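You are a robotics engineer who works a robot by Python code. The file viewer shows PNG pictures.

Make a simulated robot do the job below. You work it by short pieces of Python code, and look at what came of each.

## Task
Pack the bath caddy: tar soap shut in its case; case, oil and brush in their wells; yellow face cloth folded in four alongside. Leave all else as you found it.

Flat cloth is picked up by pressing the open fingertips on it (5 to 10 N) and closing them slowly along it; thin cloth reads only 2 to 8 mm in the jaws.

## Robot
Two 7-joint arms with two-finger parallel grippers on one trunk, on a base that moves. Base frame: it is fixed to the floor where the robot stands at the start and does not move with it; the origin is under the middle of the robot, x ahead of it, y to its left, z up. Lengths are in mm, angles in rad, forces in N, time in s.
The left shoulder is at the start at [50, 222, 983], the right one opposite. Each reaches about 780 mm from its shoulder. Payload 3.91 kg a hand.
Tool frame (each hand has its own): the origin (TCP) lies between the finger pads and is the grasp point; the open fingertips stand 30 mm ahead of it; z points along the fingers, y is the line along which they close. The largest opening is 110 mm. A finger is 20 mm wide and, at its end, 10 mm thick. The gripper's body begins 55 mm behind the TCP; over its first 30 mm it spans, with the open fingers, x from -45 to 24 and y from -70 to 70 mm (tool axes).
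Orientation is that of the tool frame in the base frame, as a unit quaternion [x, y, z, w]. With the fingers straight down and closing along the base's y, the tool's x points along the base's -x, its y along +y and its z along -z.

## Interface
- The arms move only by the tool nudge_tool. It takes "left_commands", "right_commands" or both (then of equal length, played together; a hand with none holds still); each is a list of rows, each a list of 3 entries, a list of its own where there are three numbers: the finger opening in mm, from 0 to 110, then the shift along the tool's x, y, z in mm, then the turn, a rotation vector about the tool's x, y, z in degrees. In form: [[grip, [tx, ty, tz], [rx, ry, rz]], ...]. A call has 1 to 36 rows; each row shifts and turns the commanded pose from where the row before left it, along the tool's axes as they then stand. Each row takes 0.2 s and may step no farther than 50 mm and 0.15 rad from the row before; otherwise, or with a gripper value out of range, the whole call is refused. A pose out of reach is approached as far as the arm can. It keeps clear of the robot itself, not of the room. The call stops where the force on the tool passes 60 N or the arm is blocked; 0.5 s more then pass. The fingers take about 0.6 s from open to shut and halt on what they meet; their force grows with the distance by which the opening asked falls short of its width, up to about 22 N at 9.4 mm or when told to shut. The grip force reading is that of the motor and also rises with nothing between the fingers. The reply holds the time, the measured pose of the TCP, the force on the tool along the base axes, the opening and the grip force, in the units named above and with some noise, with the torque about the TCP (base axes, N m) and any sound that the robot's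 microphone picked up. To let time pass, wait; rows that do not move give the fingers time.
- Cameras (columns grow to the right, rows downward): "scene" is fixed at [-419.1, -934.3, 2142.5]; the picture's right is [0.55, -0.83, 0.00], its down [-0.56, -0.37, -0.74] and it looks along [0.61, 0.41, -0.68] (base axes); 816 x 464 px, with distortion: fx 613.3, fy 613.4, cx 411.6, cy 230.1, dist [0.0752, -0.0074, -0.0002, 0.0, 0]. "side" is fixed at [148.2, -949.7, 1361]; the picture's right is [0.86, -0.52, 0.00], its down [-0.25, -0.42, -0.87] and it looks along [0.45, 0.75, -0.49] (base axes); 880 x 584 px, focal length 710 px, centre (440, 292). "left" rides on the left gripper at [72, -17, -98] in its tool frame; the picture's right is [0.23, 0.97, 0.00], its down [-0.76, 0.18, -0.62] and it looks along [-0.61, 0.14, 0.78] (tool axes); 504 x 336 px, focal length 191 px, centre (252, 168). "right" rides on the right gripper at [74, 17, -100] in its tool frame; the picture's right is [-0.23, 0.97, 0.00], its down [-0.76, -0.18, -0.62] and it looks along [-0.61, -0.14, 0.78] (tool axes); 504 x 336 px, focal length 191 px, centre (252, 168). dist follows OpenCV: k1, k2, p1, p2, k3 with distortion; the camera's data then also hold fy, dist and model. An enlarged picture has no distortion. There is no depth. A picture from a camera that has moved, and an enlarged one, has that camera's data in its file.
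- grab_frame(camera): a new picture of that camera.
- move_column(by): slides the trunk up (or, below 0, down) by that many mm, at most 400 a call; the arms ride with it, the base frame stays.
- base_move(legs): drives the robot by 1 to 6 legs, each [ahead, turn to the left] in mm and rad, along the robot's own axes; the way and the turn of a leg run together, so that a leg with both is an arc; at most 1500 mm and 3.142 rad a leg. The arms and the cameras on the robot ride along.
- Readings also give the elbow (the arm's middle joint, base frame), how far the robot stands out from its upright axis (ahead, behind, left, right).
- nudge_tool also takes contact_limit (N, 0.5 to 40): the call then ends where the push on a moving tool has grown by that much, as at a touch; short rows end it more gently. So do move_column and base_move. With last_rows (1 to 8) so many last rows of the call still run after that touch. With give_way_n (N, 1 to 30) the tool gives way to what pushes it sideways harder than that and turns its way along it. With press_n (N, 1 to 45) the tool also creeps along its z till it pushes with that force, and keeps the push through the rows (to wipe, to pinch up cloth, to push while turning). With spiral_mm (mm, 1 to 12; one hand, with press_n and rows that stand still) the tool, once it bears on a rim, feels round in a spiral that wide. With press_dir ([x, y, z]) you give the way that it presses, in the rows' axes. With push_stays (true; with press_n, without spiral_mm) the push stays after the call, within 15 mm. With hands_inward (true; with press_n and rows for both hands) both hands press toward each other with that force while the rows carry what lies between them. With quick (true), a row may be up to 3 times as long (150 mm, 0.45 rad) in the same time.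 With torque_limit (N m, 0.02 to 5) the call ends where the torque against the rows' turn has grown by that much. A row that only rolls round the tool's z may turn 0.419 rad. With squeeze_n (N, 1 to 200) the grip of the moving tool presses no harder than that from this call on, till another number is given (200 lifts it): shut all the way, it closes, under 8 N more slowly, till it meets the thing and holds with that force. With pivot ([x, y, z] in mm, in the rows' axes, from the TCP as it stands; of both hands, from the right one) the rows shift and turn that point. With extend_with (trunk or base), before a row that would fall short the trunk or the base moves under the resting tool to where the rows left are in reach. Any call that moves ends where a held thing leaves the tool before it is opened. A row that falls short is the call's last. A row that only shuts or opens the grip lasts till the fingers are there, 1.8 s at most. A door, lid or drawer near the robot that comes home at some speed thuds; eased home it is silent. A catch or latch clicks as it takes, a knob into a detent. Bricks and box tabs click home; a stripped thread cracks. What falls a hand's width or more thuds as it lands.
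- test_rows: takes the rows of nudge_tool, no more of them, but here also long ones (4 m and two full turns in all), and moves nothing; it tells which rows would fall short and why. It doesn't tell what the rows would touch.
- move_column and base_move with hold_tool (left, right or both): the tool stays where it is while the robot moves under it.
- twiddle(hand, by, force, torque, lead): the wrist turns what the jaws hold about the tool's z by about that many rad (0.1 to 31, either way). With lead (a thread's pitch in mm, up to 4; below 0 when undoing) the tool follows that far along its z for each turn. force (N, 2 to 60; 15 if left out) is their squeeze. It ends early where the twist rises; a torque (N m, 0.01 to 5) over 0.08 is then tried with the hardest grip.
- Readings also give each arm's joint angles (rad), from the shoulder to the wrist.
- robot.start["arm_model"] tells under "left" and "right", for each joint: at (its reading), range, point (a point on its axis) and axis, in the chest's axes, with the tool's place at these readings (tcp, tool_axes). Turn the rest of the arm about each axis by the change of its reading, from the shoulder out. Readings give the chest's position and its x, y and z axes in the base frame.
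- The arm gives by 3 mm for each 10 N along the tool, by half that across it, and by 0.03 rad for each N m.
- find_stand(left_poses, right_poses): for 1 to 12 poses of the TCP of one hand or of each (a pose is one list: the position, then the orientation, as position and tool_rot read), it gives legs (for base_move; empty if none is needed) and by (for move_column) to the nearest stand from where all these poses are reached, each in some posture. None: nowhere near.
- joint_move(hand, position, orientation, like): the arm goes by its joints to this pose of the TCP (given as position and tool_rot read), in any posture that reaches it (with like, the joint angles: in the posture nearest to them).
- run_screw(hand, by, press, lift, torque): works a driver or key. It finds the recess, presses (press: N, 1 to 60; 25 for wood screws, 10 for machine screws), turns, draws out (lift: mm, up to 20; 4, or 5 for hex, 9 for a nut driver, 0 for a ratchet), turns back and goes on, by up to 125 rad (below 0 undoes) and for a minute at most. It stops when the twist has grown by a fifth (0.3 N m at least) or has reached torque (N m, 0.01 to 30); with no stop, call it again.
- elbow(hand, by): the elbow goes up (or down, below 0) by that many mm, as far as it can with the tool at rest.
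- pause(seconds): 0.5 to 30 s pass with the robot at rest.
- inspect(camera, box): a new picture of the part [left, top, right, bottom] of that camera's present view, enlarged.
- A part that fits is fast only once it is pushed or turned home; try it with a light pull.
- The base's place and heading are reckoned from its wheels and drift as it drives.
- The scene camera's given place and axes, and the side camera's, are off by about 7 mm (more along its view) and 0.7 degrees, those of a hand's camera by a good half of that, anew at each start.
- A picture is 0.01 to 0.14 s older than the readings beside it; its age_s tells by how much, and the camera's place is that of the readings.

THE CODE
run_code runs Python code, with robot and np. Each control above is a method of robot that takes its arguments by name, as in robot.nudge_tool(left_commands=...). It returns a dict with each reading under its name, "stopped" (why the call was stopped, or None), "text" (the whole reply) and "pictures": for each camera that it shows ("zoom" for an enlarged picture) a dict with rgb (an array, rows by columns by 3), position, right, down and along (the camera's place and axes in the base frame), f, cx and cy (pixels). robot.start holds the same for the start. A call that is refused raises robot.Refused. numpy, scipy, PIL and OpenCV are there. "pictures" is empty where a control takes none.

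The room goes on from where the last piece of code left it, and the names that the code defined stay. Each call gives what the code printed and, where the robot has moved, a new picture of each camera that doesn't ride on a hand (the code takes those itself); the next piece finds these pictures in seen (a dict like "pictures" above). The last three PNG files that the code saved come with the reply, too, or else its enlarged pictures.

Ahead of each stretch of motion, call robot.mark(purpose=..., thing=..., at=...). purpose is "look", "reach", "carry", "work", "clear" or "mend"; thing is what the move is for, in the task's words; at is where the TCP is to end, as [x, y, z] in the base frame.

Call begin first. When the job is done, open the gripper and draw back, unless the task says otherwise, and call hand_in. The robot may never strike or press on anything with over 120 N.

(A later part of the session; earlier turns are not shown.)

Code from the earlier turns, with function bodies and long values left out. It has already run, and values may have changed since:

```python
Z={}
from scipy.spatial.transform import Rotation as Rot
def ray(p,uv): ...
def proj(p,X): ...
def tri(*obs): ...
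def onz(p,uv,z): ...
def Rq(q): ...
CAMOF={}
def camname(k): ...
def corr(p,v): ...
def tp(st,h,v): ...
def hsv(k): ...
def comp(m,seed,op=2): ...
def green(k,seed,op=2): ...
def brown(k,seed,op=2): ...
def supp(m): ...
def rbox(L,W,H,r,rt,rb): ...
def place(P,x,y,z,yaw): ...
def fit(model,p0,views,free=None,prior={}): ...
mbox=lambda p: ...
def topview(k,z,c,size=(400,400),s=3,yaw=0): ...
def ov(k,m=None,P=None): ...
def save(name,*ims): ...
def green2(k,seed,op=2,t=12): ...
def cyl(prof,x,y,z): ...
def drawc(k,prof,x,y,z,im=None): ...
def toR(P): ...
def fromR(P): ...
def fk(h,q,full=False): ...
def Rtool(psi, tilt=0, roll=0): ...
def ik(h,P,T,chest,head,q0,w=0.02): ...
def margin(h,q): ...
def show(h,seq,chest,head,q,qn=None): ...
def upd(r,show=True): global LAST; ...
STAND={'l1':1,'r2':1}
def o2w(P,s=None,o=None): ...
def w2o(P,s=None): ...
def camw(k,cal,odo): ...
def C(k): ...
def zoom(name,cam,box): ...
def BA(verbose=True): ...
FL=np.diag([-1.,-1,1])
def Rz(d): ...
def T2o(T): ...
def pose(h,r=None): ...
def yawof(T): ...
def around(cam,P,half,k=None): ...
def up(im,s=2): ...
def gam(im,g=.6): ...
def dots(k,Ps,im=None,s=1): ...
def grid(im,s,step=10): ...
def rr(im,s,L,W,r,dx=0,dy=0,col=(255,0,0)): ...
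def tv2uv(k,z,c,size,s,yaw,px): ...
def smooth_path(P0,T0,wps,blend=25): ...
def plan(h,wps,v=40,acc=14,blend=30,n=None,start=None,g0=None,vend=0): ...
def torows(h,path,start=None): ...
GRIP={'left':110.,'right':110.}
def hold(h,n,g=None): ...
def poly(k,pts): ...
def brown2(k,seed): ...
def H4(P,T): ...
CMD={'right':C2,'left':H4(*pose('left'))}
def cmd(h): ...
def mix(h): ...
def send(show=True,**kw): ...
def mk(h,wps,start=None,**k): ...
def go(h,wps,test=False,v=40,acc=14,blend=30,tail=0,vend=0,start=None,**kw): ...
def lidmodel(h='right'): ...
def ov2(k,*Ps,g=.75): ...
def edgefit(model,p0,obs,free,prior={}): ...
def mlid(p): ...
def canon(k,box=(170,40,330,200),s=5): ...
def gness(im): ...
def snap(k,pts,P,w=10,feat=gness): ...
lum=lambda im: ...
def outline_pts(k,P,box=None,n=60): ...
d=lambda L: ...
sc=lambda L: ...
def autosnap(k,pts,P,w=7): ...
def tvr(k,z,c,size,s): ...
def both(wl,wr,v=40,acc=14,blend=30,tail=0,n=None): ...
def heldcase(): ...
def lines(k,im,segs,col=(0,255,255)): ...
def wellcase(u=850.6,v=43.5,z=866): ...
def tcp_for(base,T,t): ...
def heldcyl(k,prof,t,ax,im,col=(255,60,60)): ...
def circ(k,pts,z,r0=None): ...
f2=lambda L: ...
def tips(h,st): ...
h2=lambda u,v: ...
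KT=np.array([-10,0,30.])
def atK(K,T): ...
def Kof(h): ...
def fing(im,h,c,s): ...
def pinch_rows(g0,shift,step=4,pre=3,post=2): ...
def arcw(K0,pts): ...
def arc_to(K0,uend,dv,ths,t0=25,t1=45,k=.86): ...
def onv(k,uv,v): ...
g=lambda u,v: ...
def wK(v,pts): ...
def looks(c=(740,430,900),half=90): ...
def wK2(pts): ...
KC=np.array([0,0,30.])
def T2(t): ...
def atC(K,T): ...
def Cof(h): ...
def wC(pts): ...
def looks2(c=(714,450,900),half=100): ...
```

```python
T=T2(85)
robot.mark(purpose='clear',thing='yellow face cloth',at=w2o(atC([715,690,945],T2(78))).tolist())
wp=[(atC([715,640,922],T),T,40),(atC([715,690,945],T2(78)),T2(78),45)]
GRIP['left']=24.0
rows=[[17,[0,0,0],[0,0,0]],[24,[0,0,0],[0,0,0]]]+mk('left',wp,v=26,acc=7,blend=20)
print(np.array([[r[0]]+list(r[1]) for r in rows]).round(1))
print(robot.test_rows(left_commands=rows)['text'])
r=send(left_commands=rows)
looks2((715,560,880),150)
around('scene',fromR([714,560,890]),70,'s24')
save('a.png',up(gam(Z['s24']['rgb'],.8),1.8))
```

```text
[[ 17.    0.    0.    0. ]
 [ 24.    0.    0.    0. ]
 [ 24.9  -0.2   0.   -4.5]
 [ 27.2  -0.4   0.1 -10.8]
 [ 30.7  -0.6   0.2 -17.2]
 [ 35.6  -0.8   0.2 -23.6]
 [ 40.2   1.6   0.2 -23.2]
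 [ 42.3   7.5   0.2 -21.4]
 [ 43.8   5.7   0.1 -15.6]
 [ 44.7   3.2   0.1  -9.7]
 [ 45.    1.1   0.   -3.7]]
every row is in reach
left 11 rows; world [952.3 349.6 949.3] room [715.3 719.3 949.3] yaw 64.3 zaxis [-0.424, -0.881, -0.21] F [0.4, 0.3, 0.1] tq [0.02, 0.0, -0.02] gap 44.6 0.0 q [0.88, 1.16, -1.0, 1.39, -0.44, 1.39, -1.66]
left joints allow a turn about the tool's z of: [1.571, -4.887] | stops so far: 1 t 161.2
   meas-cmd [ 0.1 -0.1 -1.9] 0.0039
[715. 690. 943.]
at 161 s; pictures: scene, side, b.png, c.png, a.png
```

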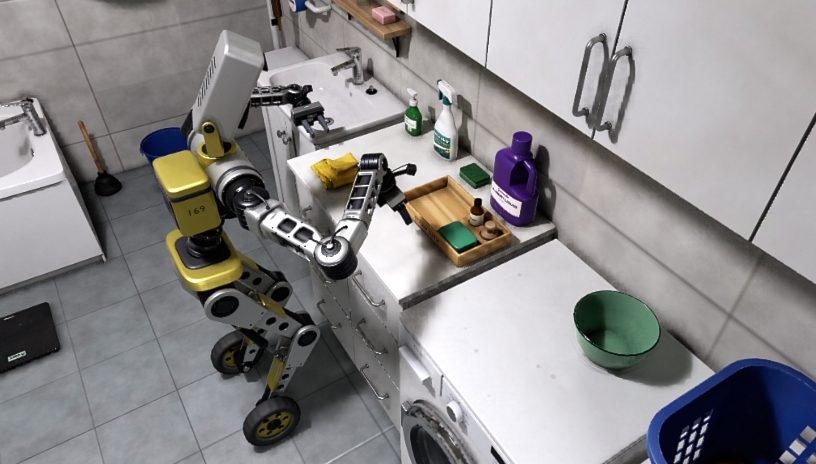

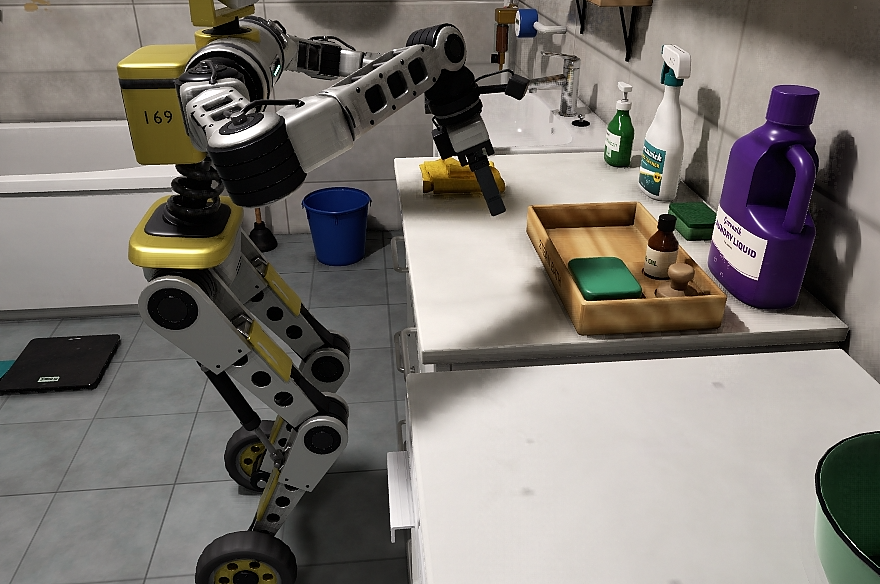

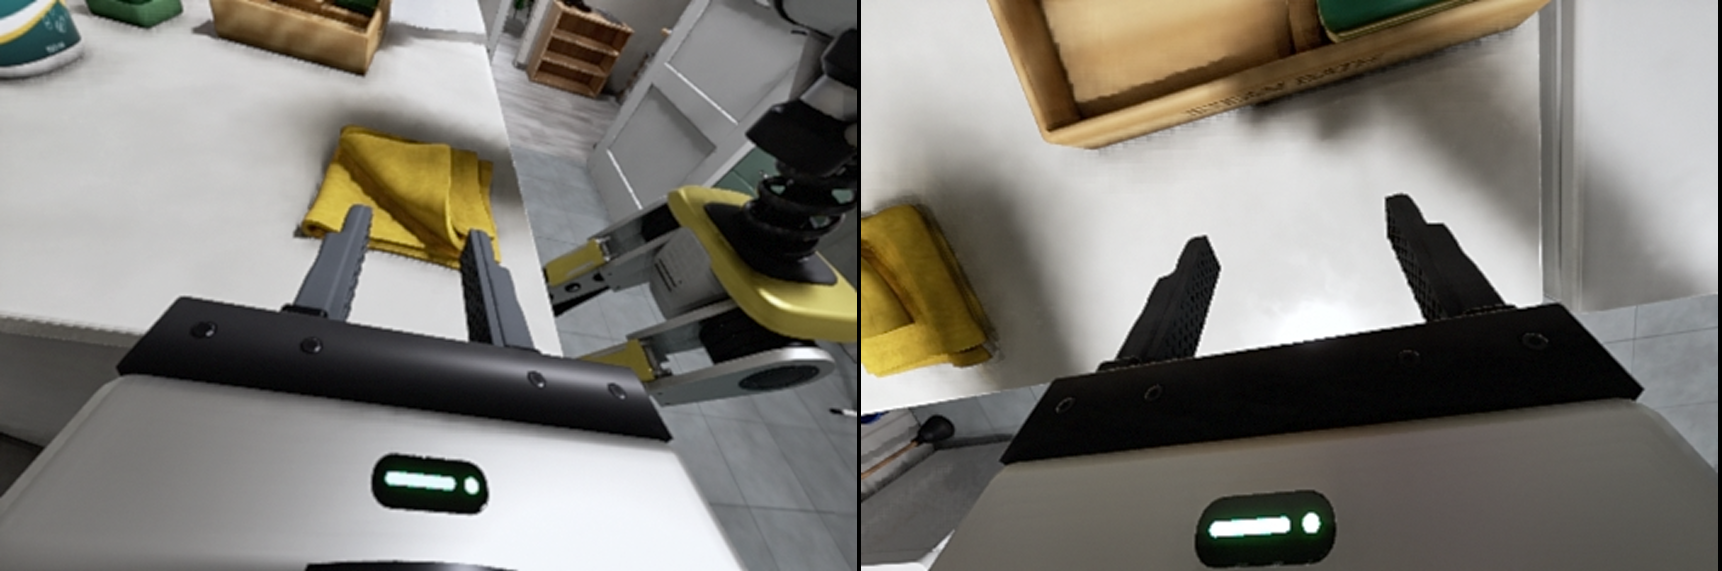

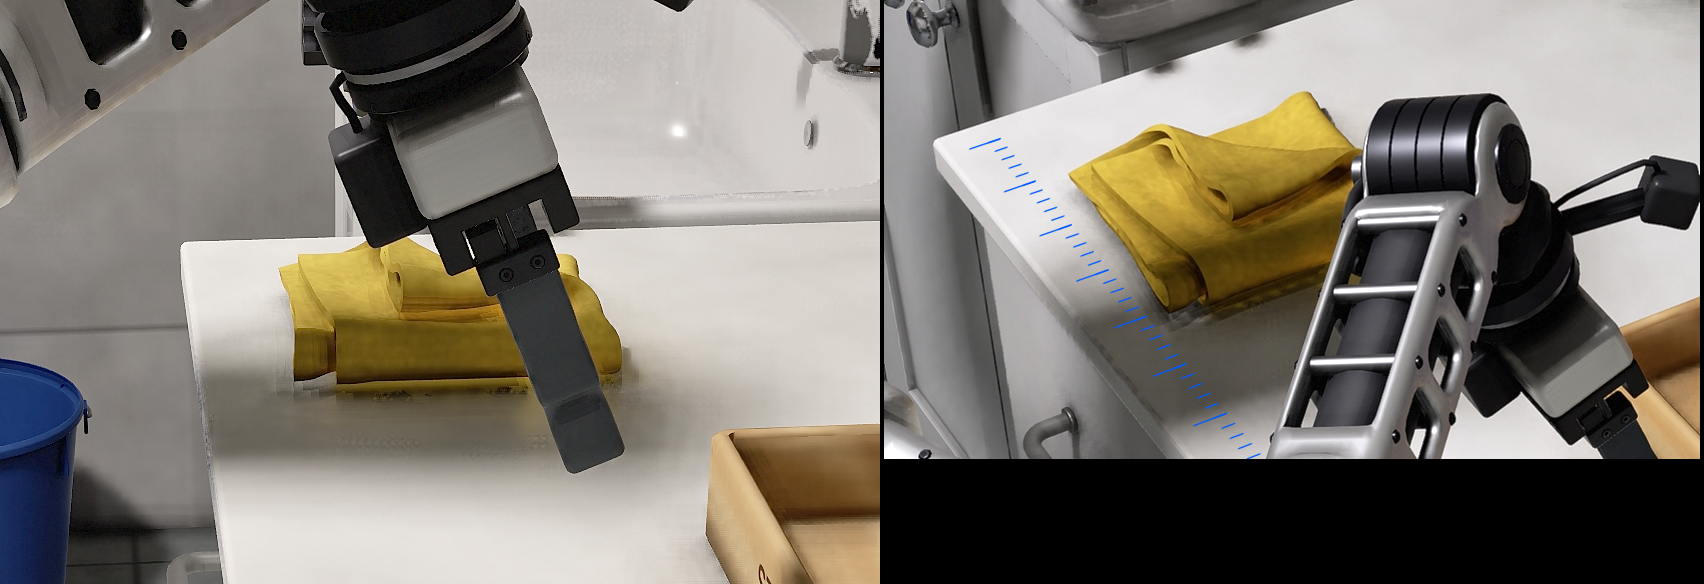

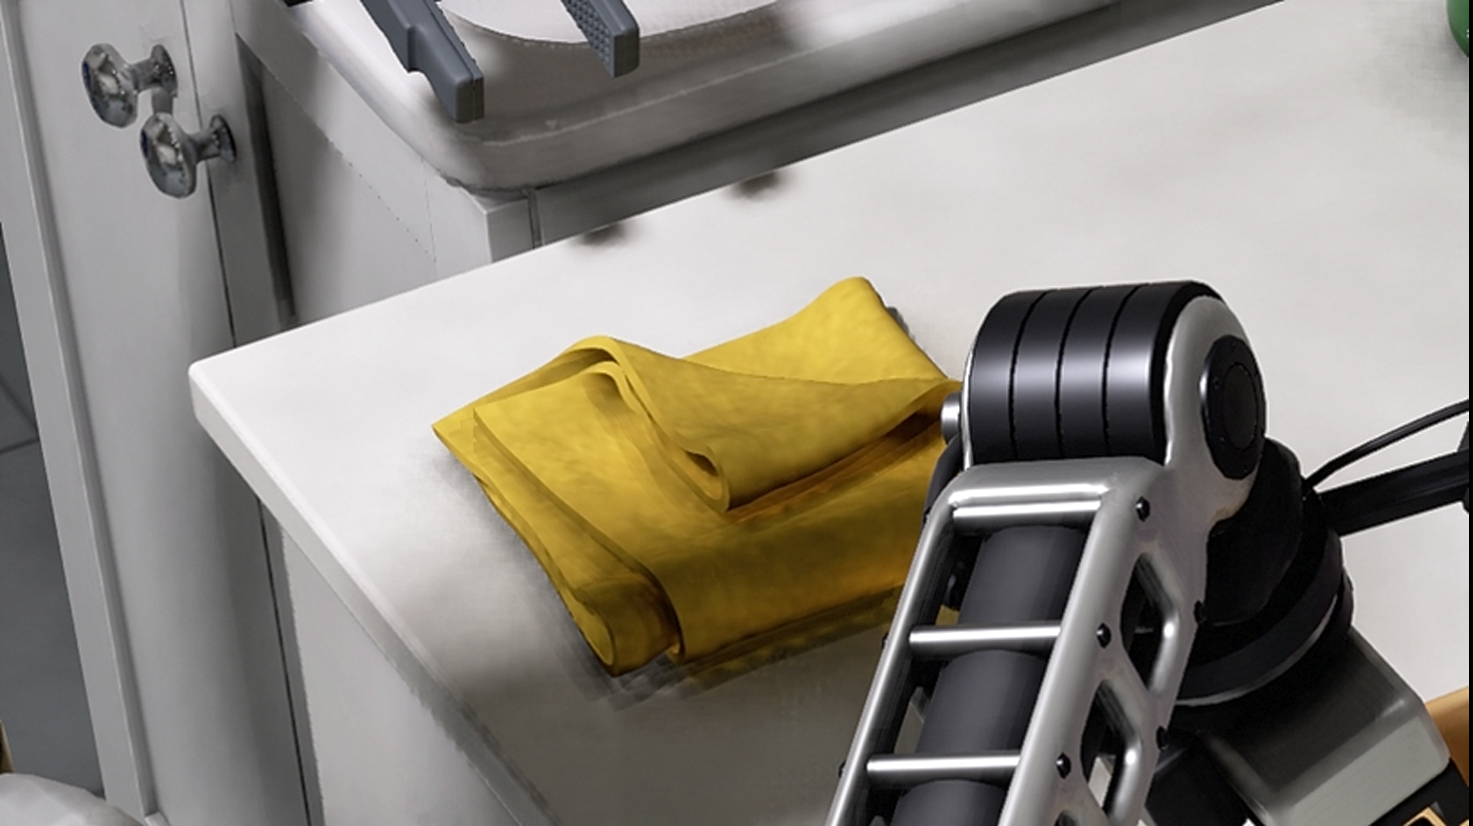

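```python
around('left',fromR([714,560,880]),75,'l34')
around('right',fromR([714,540,880]),85,'r34')
around('side',fromR([714,560,880]),70,'d34')
save('a.png',grid(up(gam(Z['l34']['rgb'],.7),3),3,20))
save('b.png',grid(up(gam(Z['r34']['rgb'],.7),3),3,20))
save('c.png',grid(up(gam(Z['d34']['rgb'],.6),1.7),1.7,40))
```

```text
at 161 s; pictures: a.png, b.png, c.png
```

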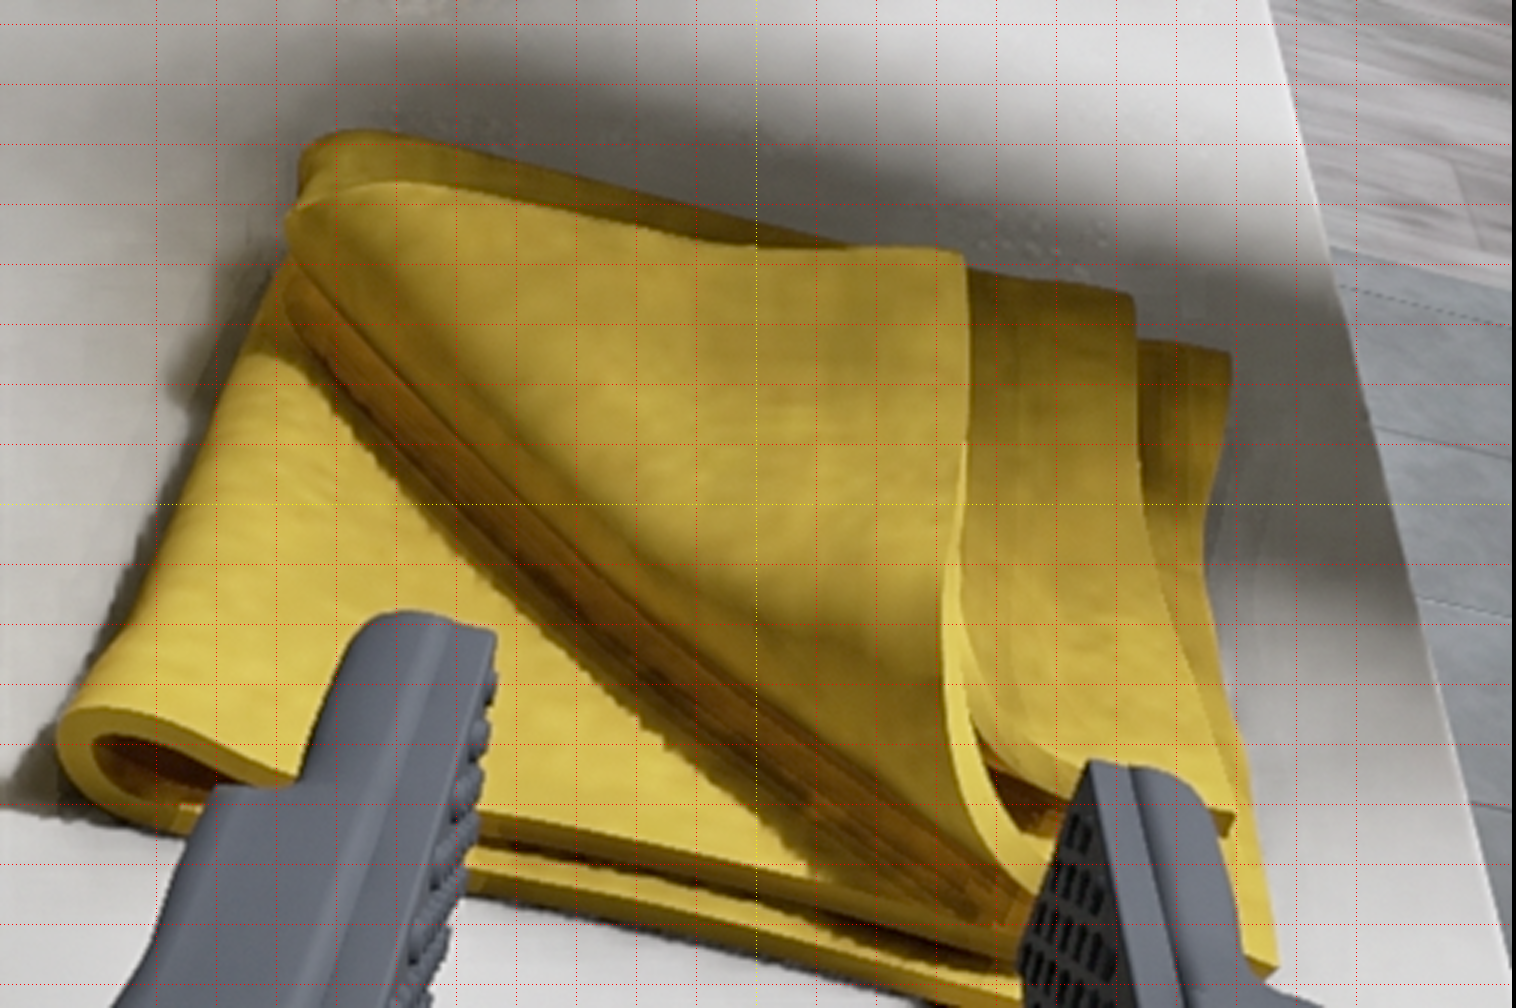

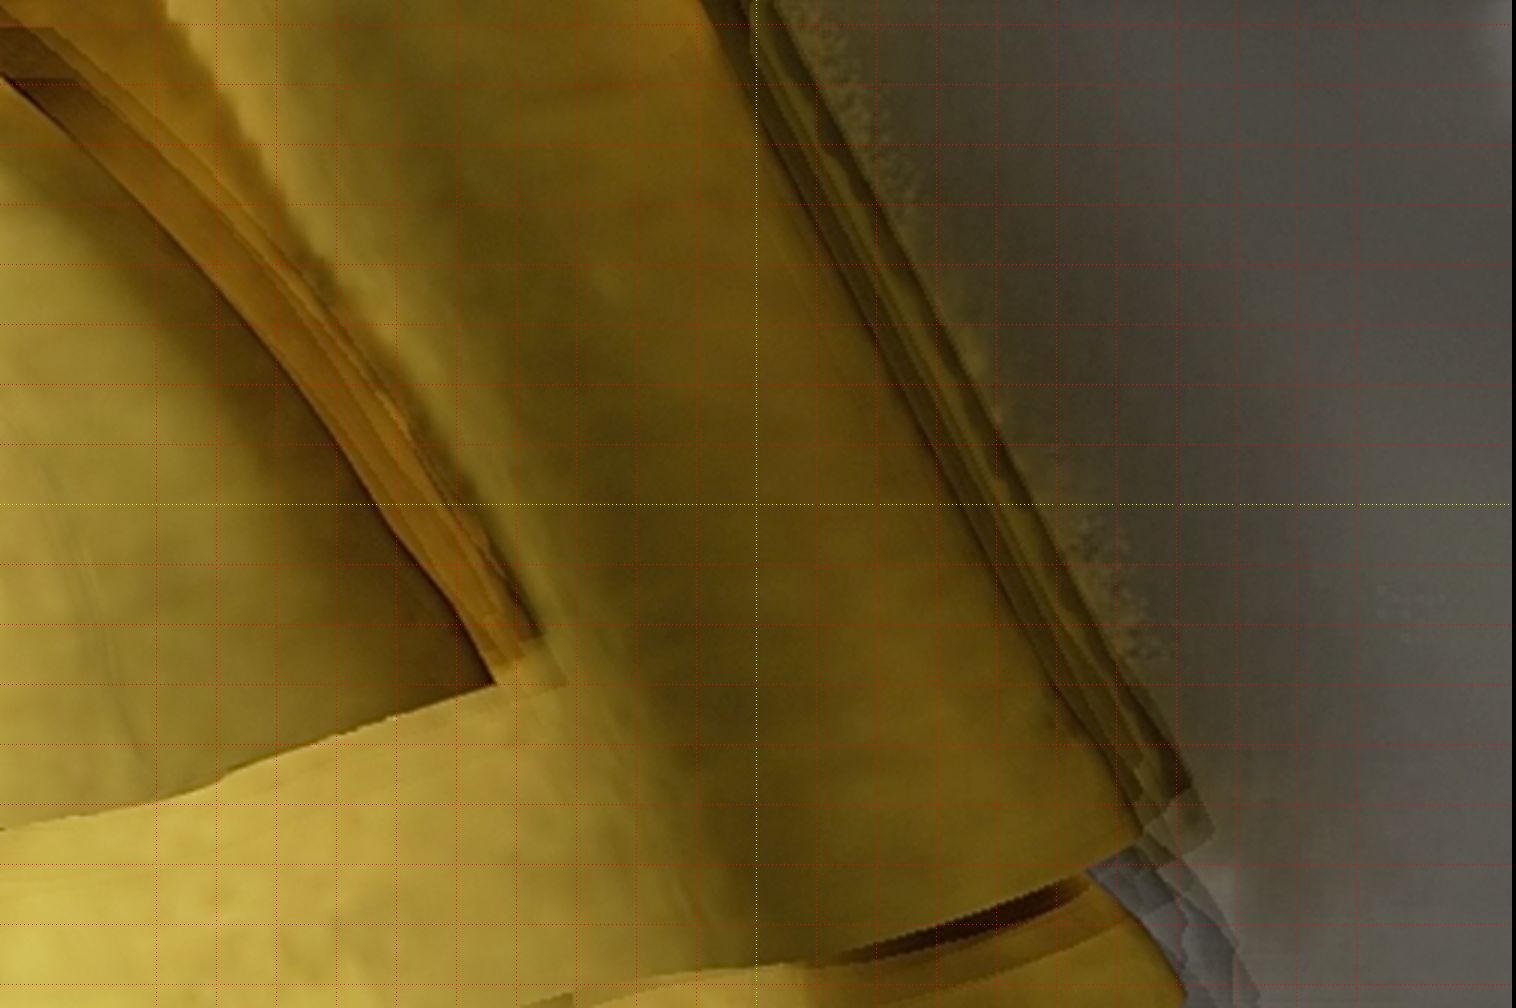

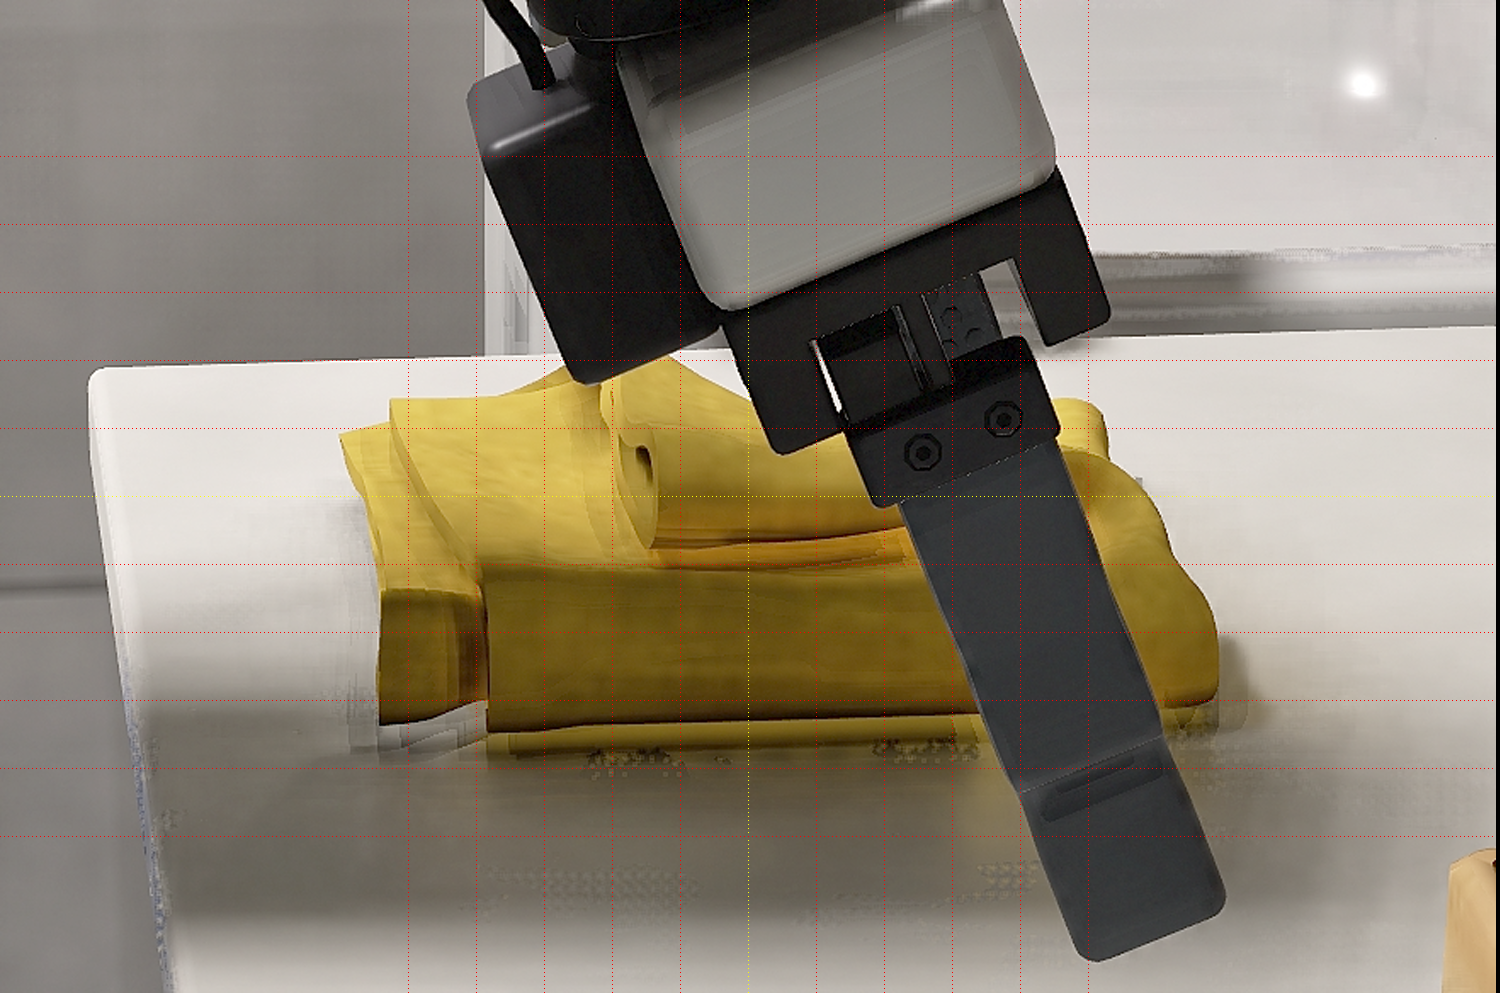

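```python
def TR(name,*obs):
    X,e=tri(*[(C(k),(x/s,y/s)) for k,x,y,s in obs]);print(name,toR(X),e);return toR(X)
TR('tube end bottom',('s24',728,510,1.8),('d34',652,547,1.7),('r34',497,685,3))
TR('tube end mid',('s24',728,478,1.8),('d34',657,495,1.7),('l34',965,255,3))
TR('tube end top',('s24',712,447,1.8),('d34',643,432,1.7),('l34',968,320,3))
TR('top layer near corner',('s24',475,407,1.8),('d34',390,400,1.7),('l34',1235,815,3))
TR('3rd layer near corner',('s24',432,427,1.8),('d34',340,435,1.7),('l34',1278,968,3))
TR('far lower corner',('s24',858,278,1.8),('d34',1085,400,1.7),('l34',75,712,3))
TR('loop top',('s24',605,337,1.8),('l34',945,740,3))
TR('crease near outer',('s24',680,662,1.8),('d34',488,730,1.7),('r34',1088,872,3))
for z in (885,895): print(z,[toR(onz(C('l34'),(x/3,y/3),z)) for x,y in ((290,225),(400,183),(730,243),(965,255),(320,140),(1135,297))])
t=tvr('l34',888,(714,560),(220,220),4);save('a.png',grid(gam(t,.7),4,10))
```

```text
tube end bottom [691.  519.5 885.2] [0.8, 0.9, 0.2]
tube end mid [689.9 514.4 899.6] [2.1, 2.5, 1.7]
tube end top [690.6 533.4 901.8] [3.4, 1.4, 2.8]
top layer near corner [647.6 612.2 884.8] [0.4, 0.5, 0.7]
3rd layer near corner [637.9 626.  872.6] [0.7, 0.3, 0.8]
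far lower corner [791.8 624.3 875.3] [0.1, 0.5, 0.4]
loop top [692.7 616.5 892.1] [3.6, 3.6]
crease near outer [654.7 485.4 864.1] [1.3, 2.1, 3.2]
885 [array([787.2, 523.7, 885. ]), array([774.5, 504.3, 885. ]), array([723. , 498.4, 885. ]), array([683.8, 483.7, 885. ]), array([788.1, 497.1, 885. ]), array([653.7, 483.8, 885. ])]
895 [array([783.8, 541.4, 895. ]), array([771.8, 523.2, 895. ]), array([723.6, 517.7, 895. ]), array([686.8, 503.9, 895. ]), array([784.6, 516.5, 895. ]), array([658.6, 504. , 895. ])]
at 161 s; pictures: a.png
```

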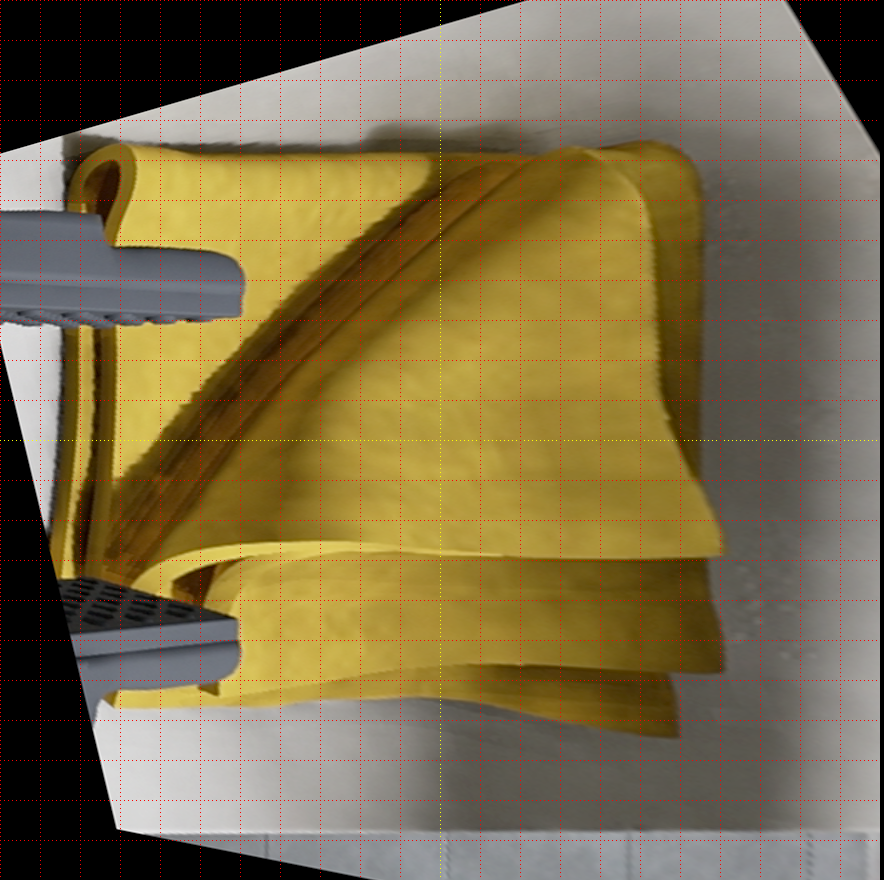

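```python
Tg=Rtool(-45.5,12)@FL
print(KT,KC)
dvec=fromR([1,-1,0])/2**.5
Te=Rot.from_rotvec(-np.radians(22)*dvec).as_matrix()@Rtool(-70.5,12)@FL
print('Te z',toR(Te[:,2]*100),'y',toR(Te[:,1]*100))
from scipy.spatial.transform import Slerp
def sl(Ta,Tb,f): return Slerp([0,1],Rot.from_matrix([Ta,Tb]))(f).as_matrix()
T0=cmd('left')[1] if isinstance(cmd('left'),tuple) else CMD['left'][:3,:3]
Tm=sl(T0,Tg,.55)
wp=[(atC([712,595,962],Tm),Tm,42),(atC([704,523,924],Tg),Tg,42)]
rows=go('left',wp,test=True,v=36,acc=10)
robot.mark(purpose='mend',thing='turn back the dog-eared corner of the yellow face cloth',at=w2o(atC([704,523,892],Tg)).tolist())
r=send(left_commands=rows)
Z['l35']=robot.grab_frame(camera='left')['pictures']['left'];STAND['l35']=2;CAMOF['l35']='left'
around('left',fromR([712,530,900]),60,'l36')
around('scene',fromR([714,560,890]),70,'s24');around('side',fromR([714,540,890]),70,'d34')
save('a.png',up(gam(Z['l35']['rgb'],.7),1.6),up(gam(Z['l36']['rgb'],.7),1.6));save('b.png',gam(Z['s24']['rgb'],.8),gam(Z['d34']['rgb'],.6));print(Cof('left'))
```

```text
[-10.   0.  30.] [ 0.  0. 30.]
Te z [-11.3 -40.7 -90.6] y [-66.2 -64.9  37.5]
16 every row is in reach
left 16 rows; world [856.2 182.1 952.5] room [699.  526.9 952.5] yaw 134.5 zaxis [0.143, -0.149, -0.978] F [0.4, -0.3, -0.5] tq [-0.02, 0.0, -0.02] gap 43.2 0.0 q [1.56, 0.58, -1.45, 1.94, -1.71, 1.57, 1.0]
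left joints allow a turn about the tool's z of: [4.014, -2.094] | stops so far: 1 t 164.8
   meas-cmd [ 1.5  1.2 -0.8] 0.0036
[704.8 524.6 923.1]
at 165 s; pictures: scene, side, a.png, b.png
```

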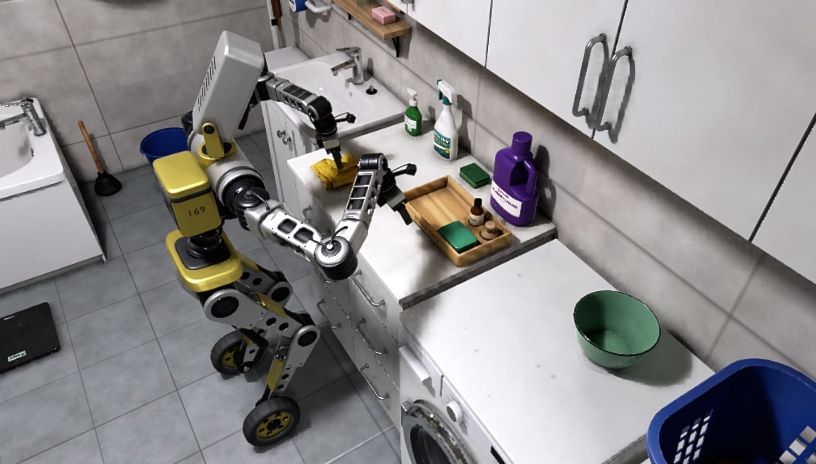

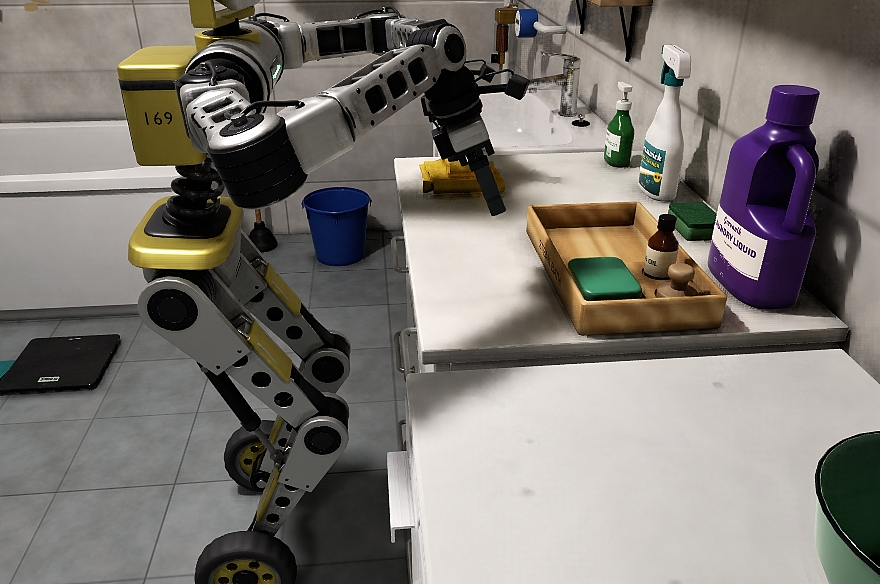

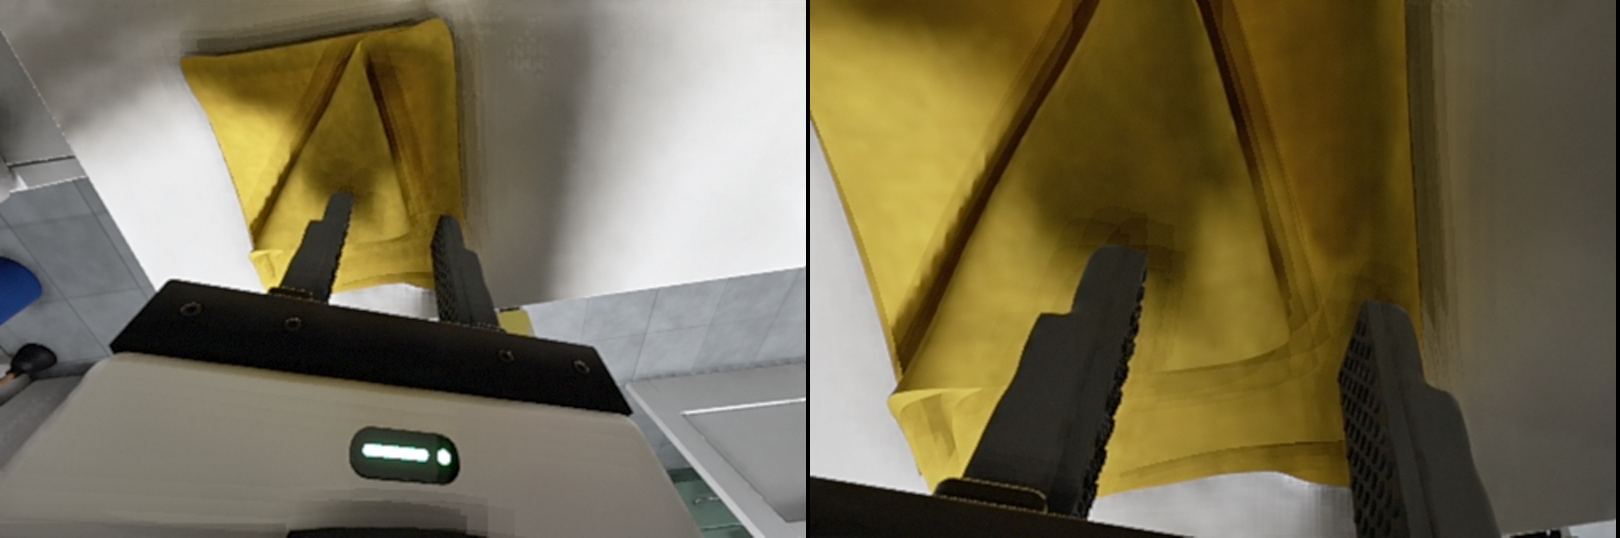

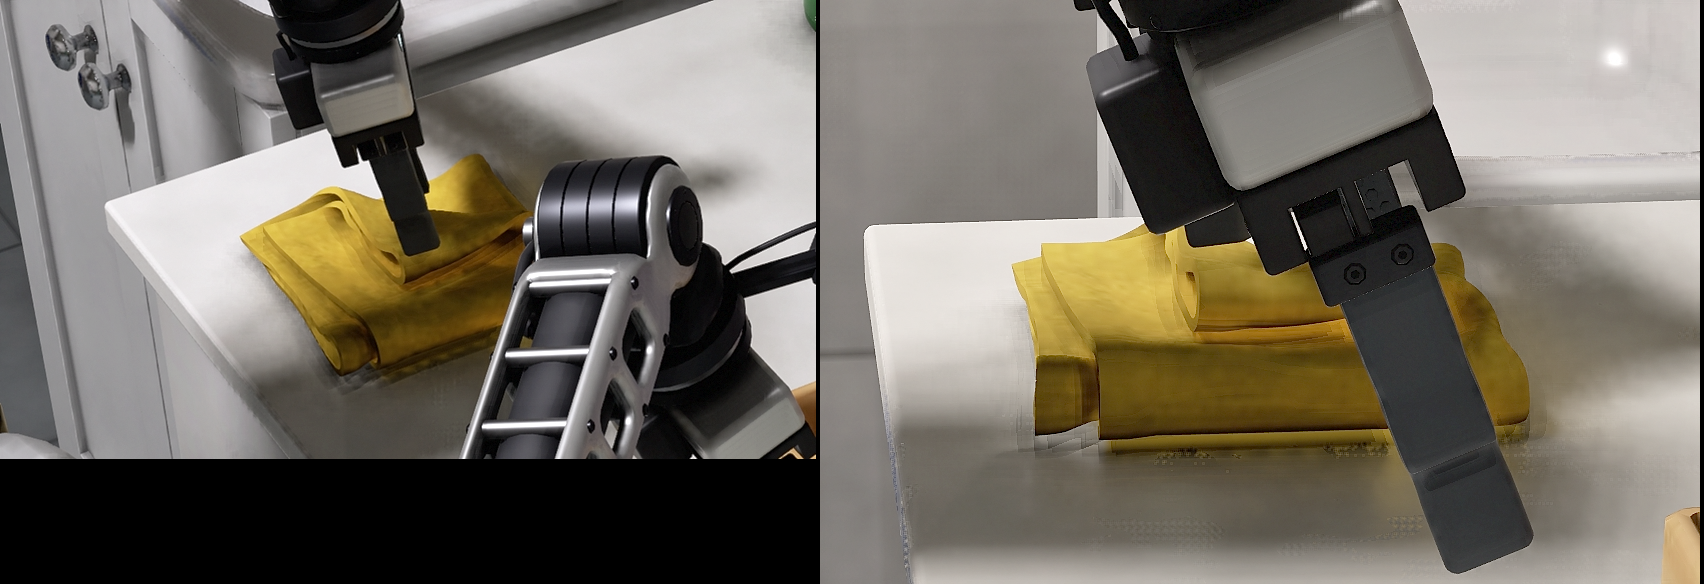

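```python
TR('corner',('l36',1290-810,345,1.6),('s24',403,267,1))
for v in (495,505,515): 
    o,d=ray(C('d34'),(400,340));o=toR(o);d=toR(d*1000)/1000 if False else (toR(o*0+d*1000)-toR([0,0,0]))/1000
    t=(v-o[1])/d[1];print('hump',o+t*d)
r=go('left',[(atC([707,528,890],Tg),Tg,42)],v=14,acc=7)
rows=[[g,[0,0,0],[0,0,0]] for g in (36,30,24,18,12,6,0,0)]
print(Cof('left'))
around('left',fromR([712,530,900]),60,'l36')
around('scene',fromR([714,560,890]),70,'s24');around('side',fromR([714,540,890]),70,'d34')
save('a.png',up(gam(Z['l36']['rgb'],.6),2));save('b.png',up(gam(Z['s24']['rgb'],.7),1.3),gam(Z['d34']['rgb'],.6))
```

```text
corner [690.8 515.6 899.9] [0.7, 0.7]
hump [695.3 495.  890.2]
hump [696.5 505.  886.5]
hump [697.7 515.  882.9]
left 5 rows; world [860.1 184.  918.5] room [701.7 530.3 918.5] yaw 134.5 zaxis [0.143, -0.149, -0.978] F [0.4, 0.5, -0.1] tq [0.03, -0.03, 0.02] gap 40.2 0.4 q [1.5, 0.6, -1.49, 1.94, -1.79, 1.51, 0.98]
left joints allow a turn about the tool's z of: [4.014, -2.269] | stops so far: 1 t 166.4
   meas-cmd [ 0.5 -0.1 -0.8] 0.0036
[707.5 528.  889.1]
at 166 s; pictures: scene, side, a.png, b.png
```

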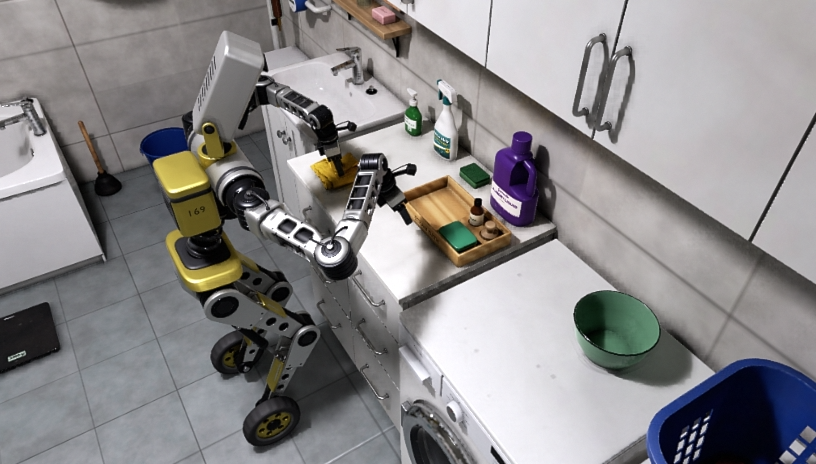

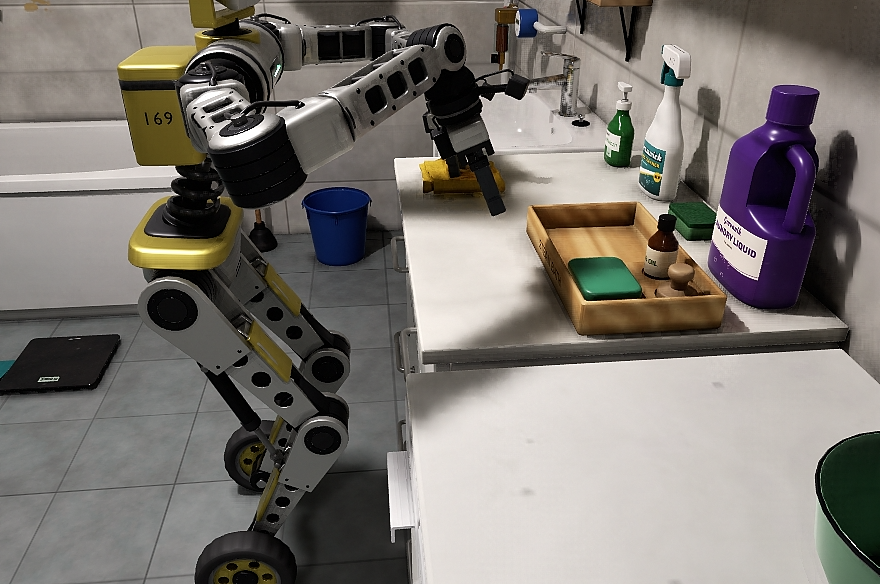

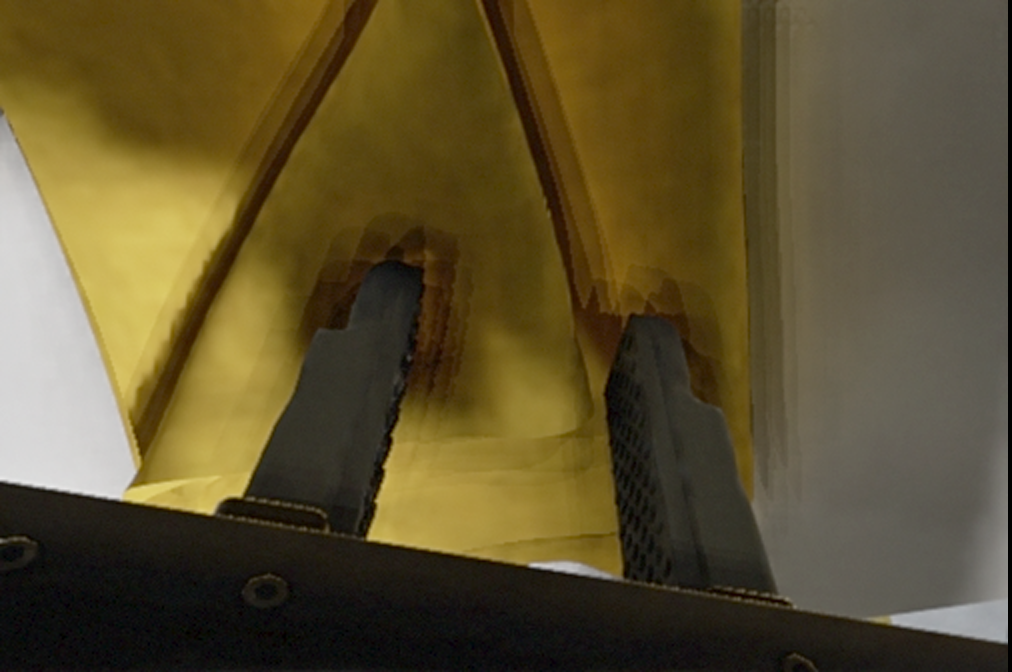

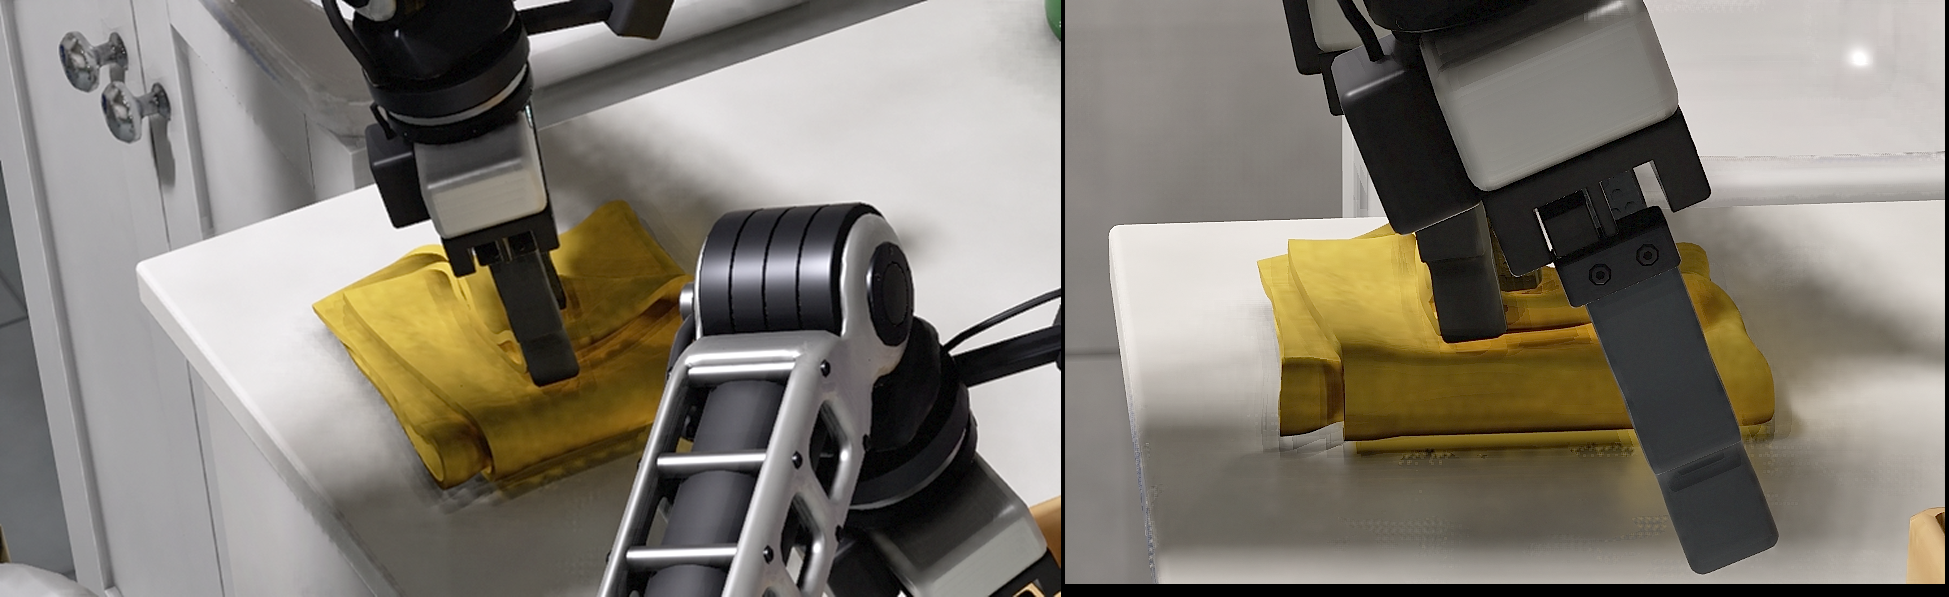

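```python
dz=(Tg.T@np.array([0,0,-1.])).round(3)
rows=[[g,(dz*(1.2 if i<3 else 0)).tolist(),[0,0,0]] for i,g in enumerate((35,28,21,14,7,0,0))]
r=send(left_commands=rows)
around('left',fromR([712,530,900]),60,'l36')
around('scene',fromR([714,560,890]),70,'s24');around('side',fromR([714,540,890]),70,'d34')
save('a.png',up(gam(Z['l36']['rgb'],.6),2));save('b.png',up(gam(Z['s24']['rgb'],.7),1.3),gam(Z['d34']['rgb'],.6));print(Cof('left'))
```

```text
left 7 rows; world [858.7 185.3 915.1] room [700.  530.9 915.1] yaw 134.6 zaxis [0.147, -0.149, -0.978] F [-0.4, 0.1, 1.1] tq [0.0, -0.01, 0.01] gap 7.8 3.1 q [1.49, 0.6, -1.5, 1.94, -1.8, 1.5, 0.99]
left_mean force: [0.37, 0.0, 1.01] | right_mean force: [0.09, 0.04, -0.03] | left joints allow a turn about the tool's z of: [4.014, -2.269] | stops so far: 1 t 172.7
   meas-cmd [-0.8  1.1 -0.6] 0.0018
[705.9 528.7 885.8]
at 173 s; pictures: scene, side, a.png, b.png
```

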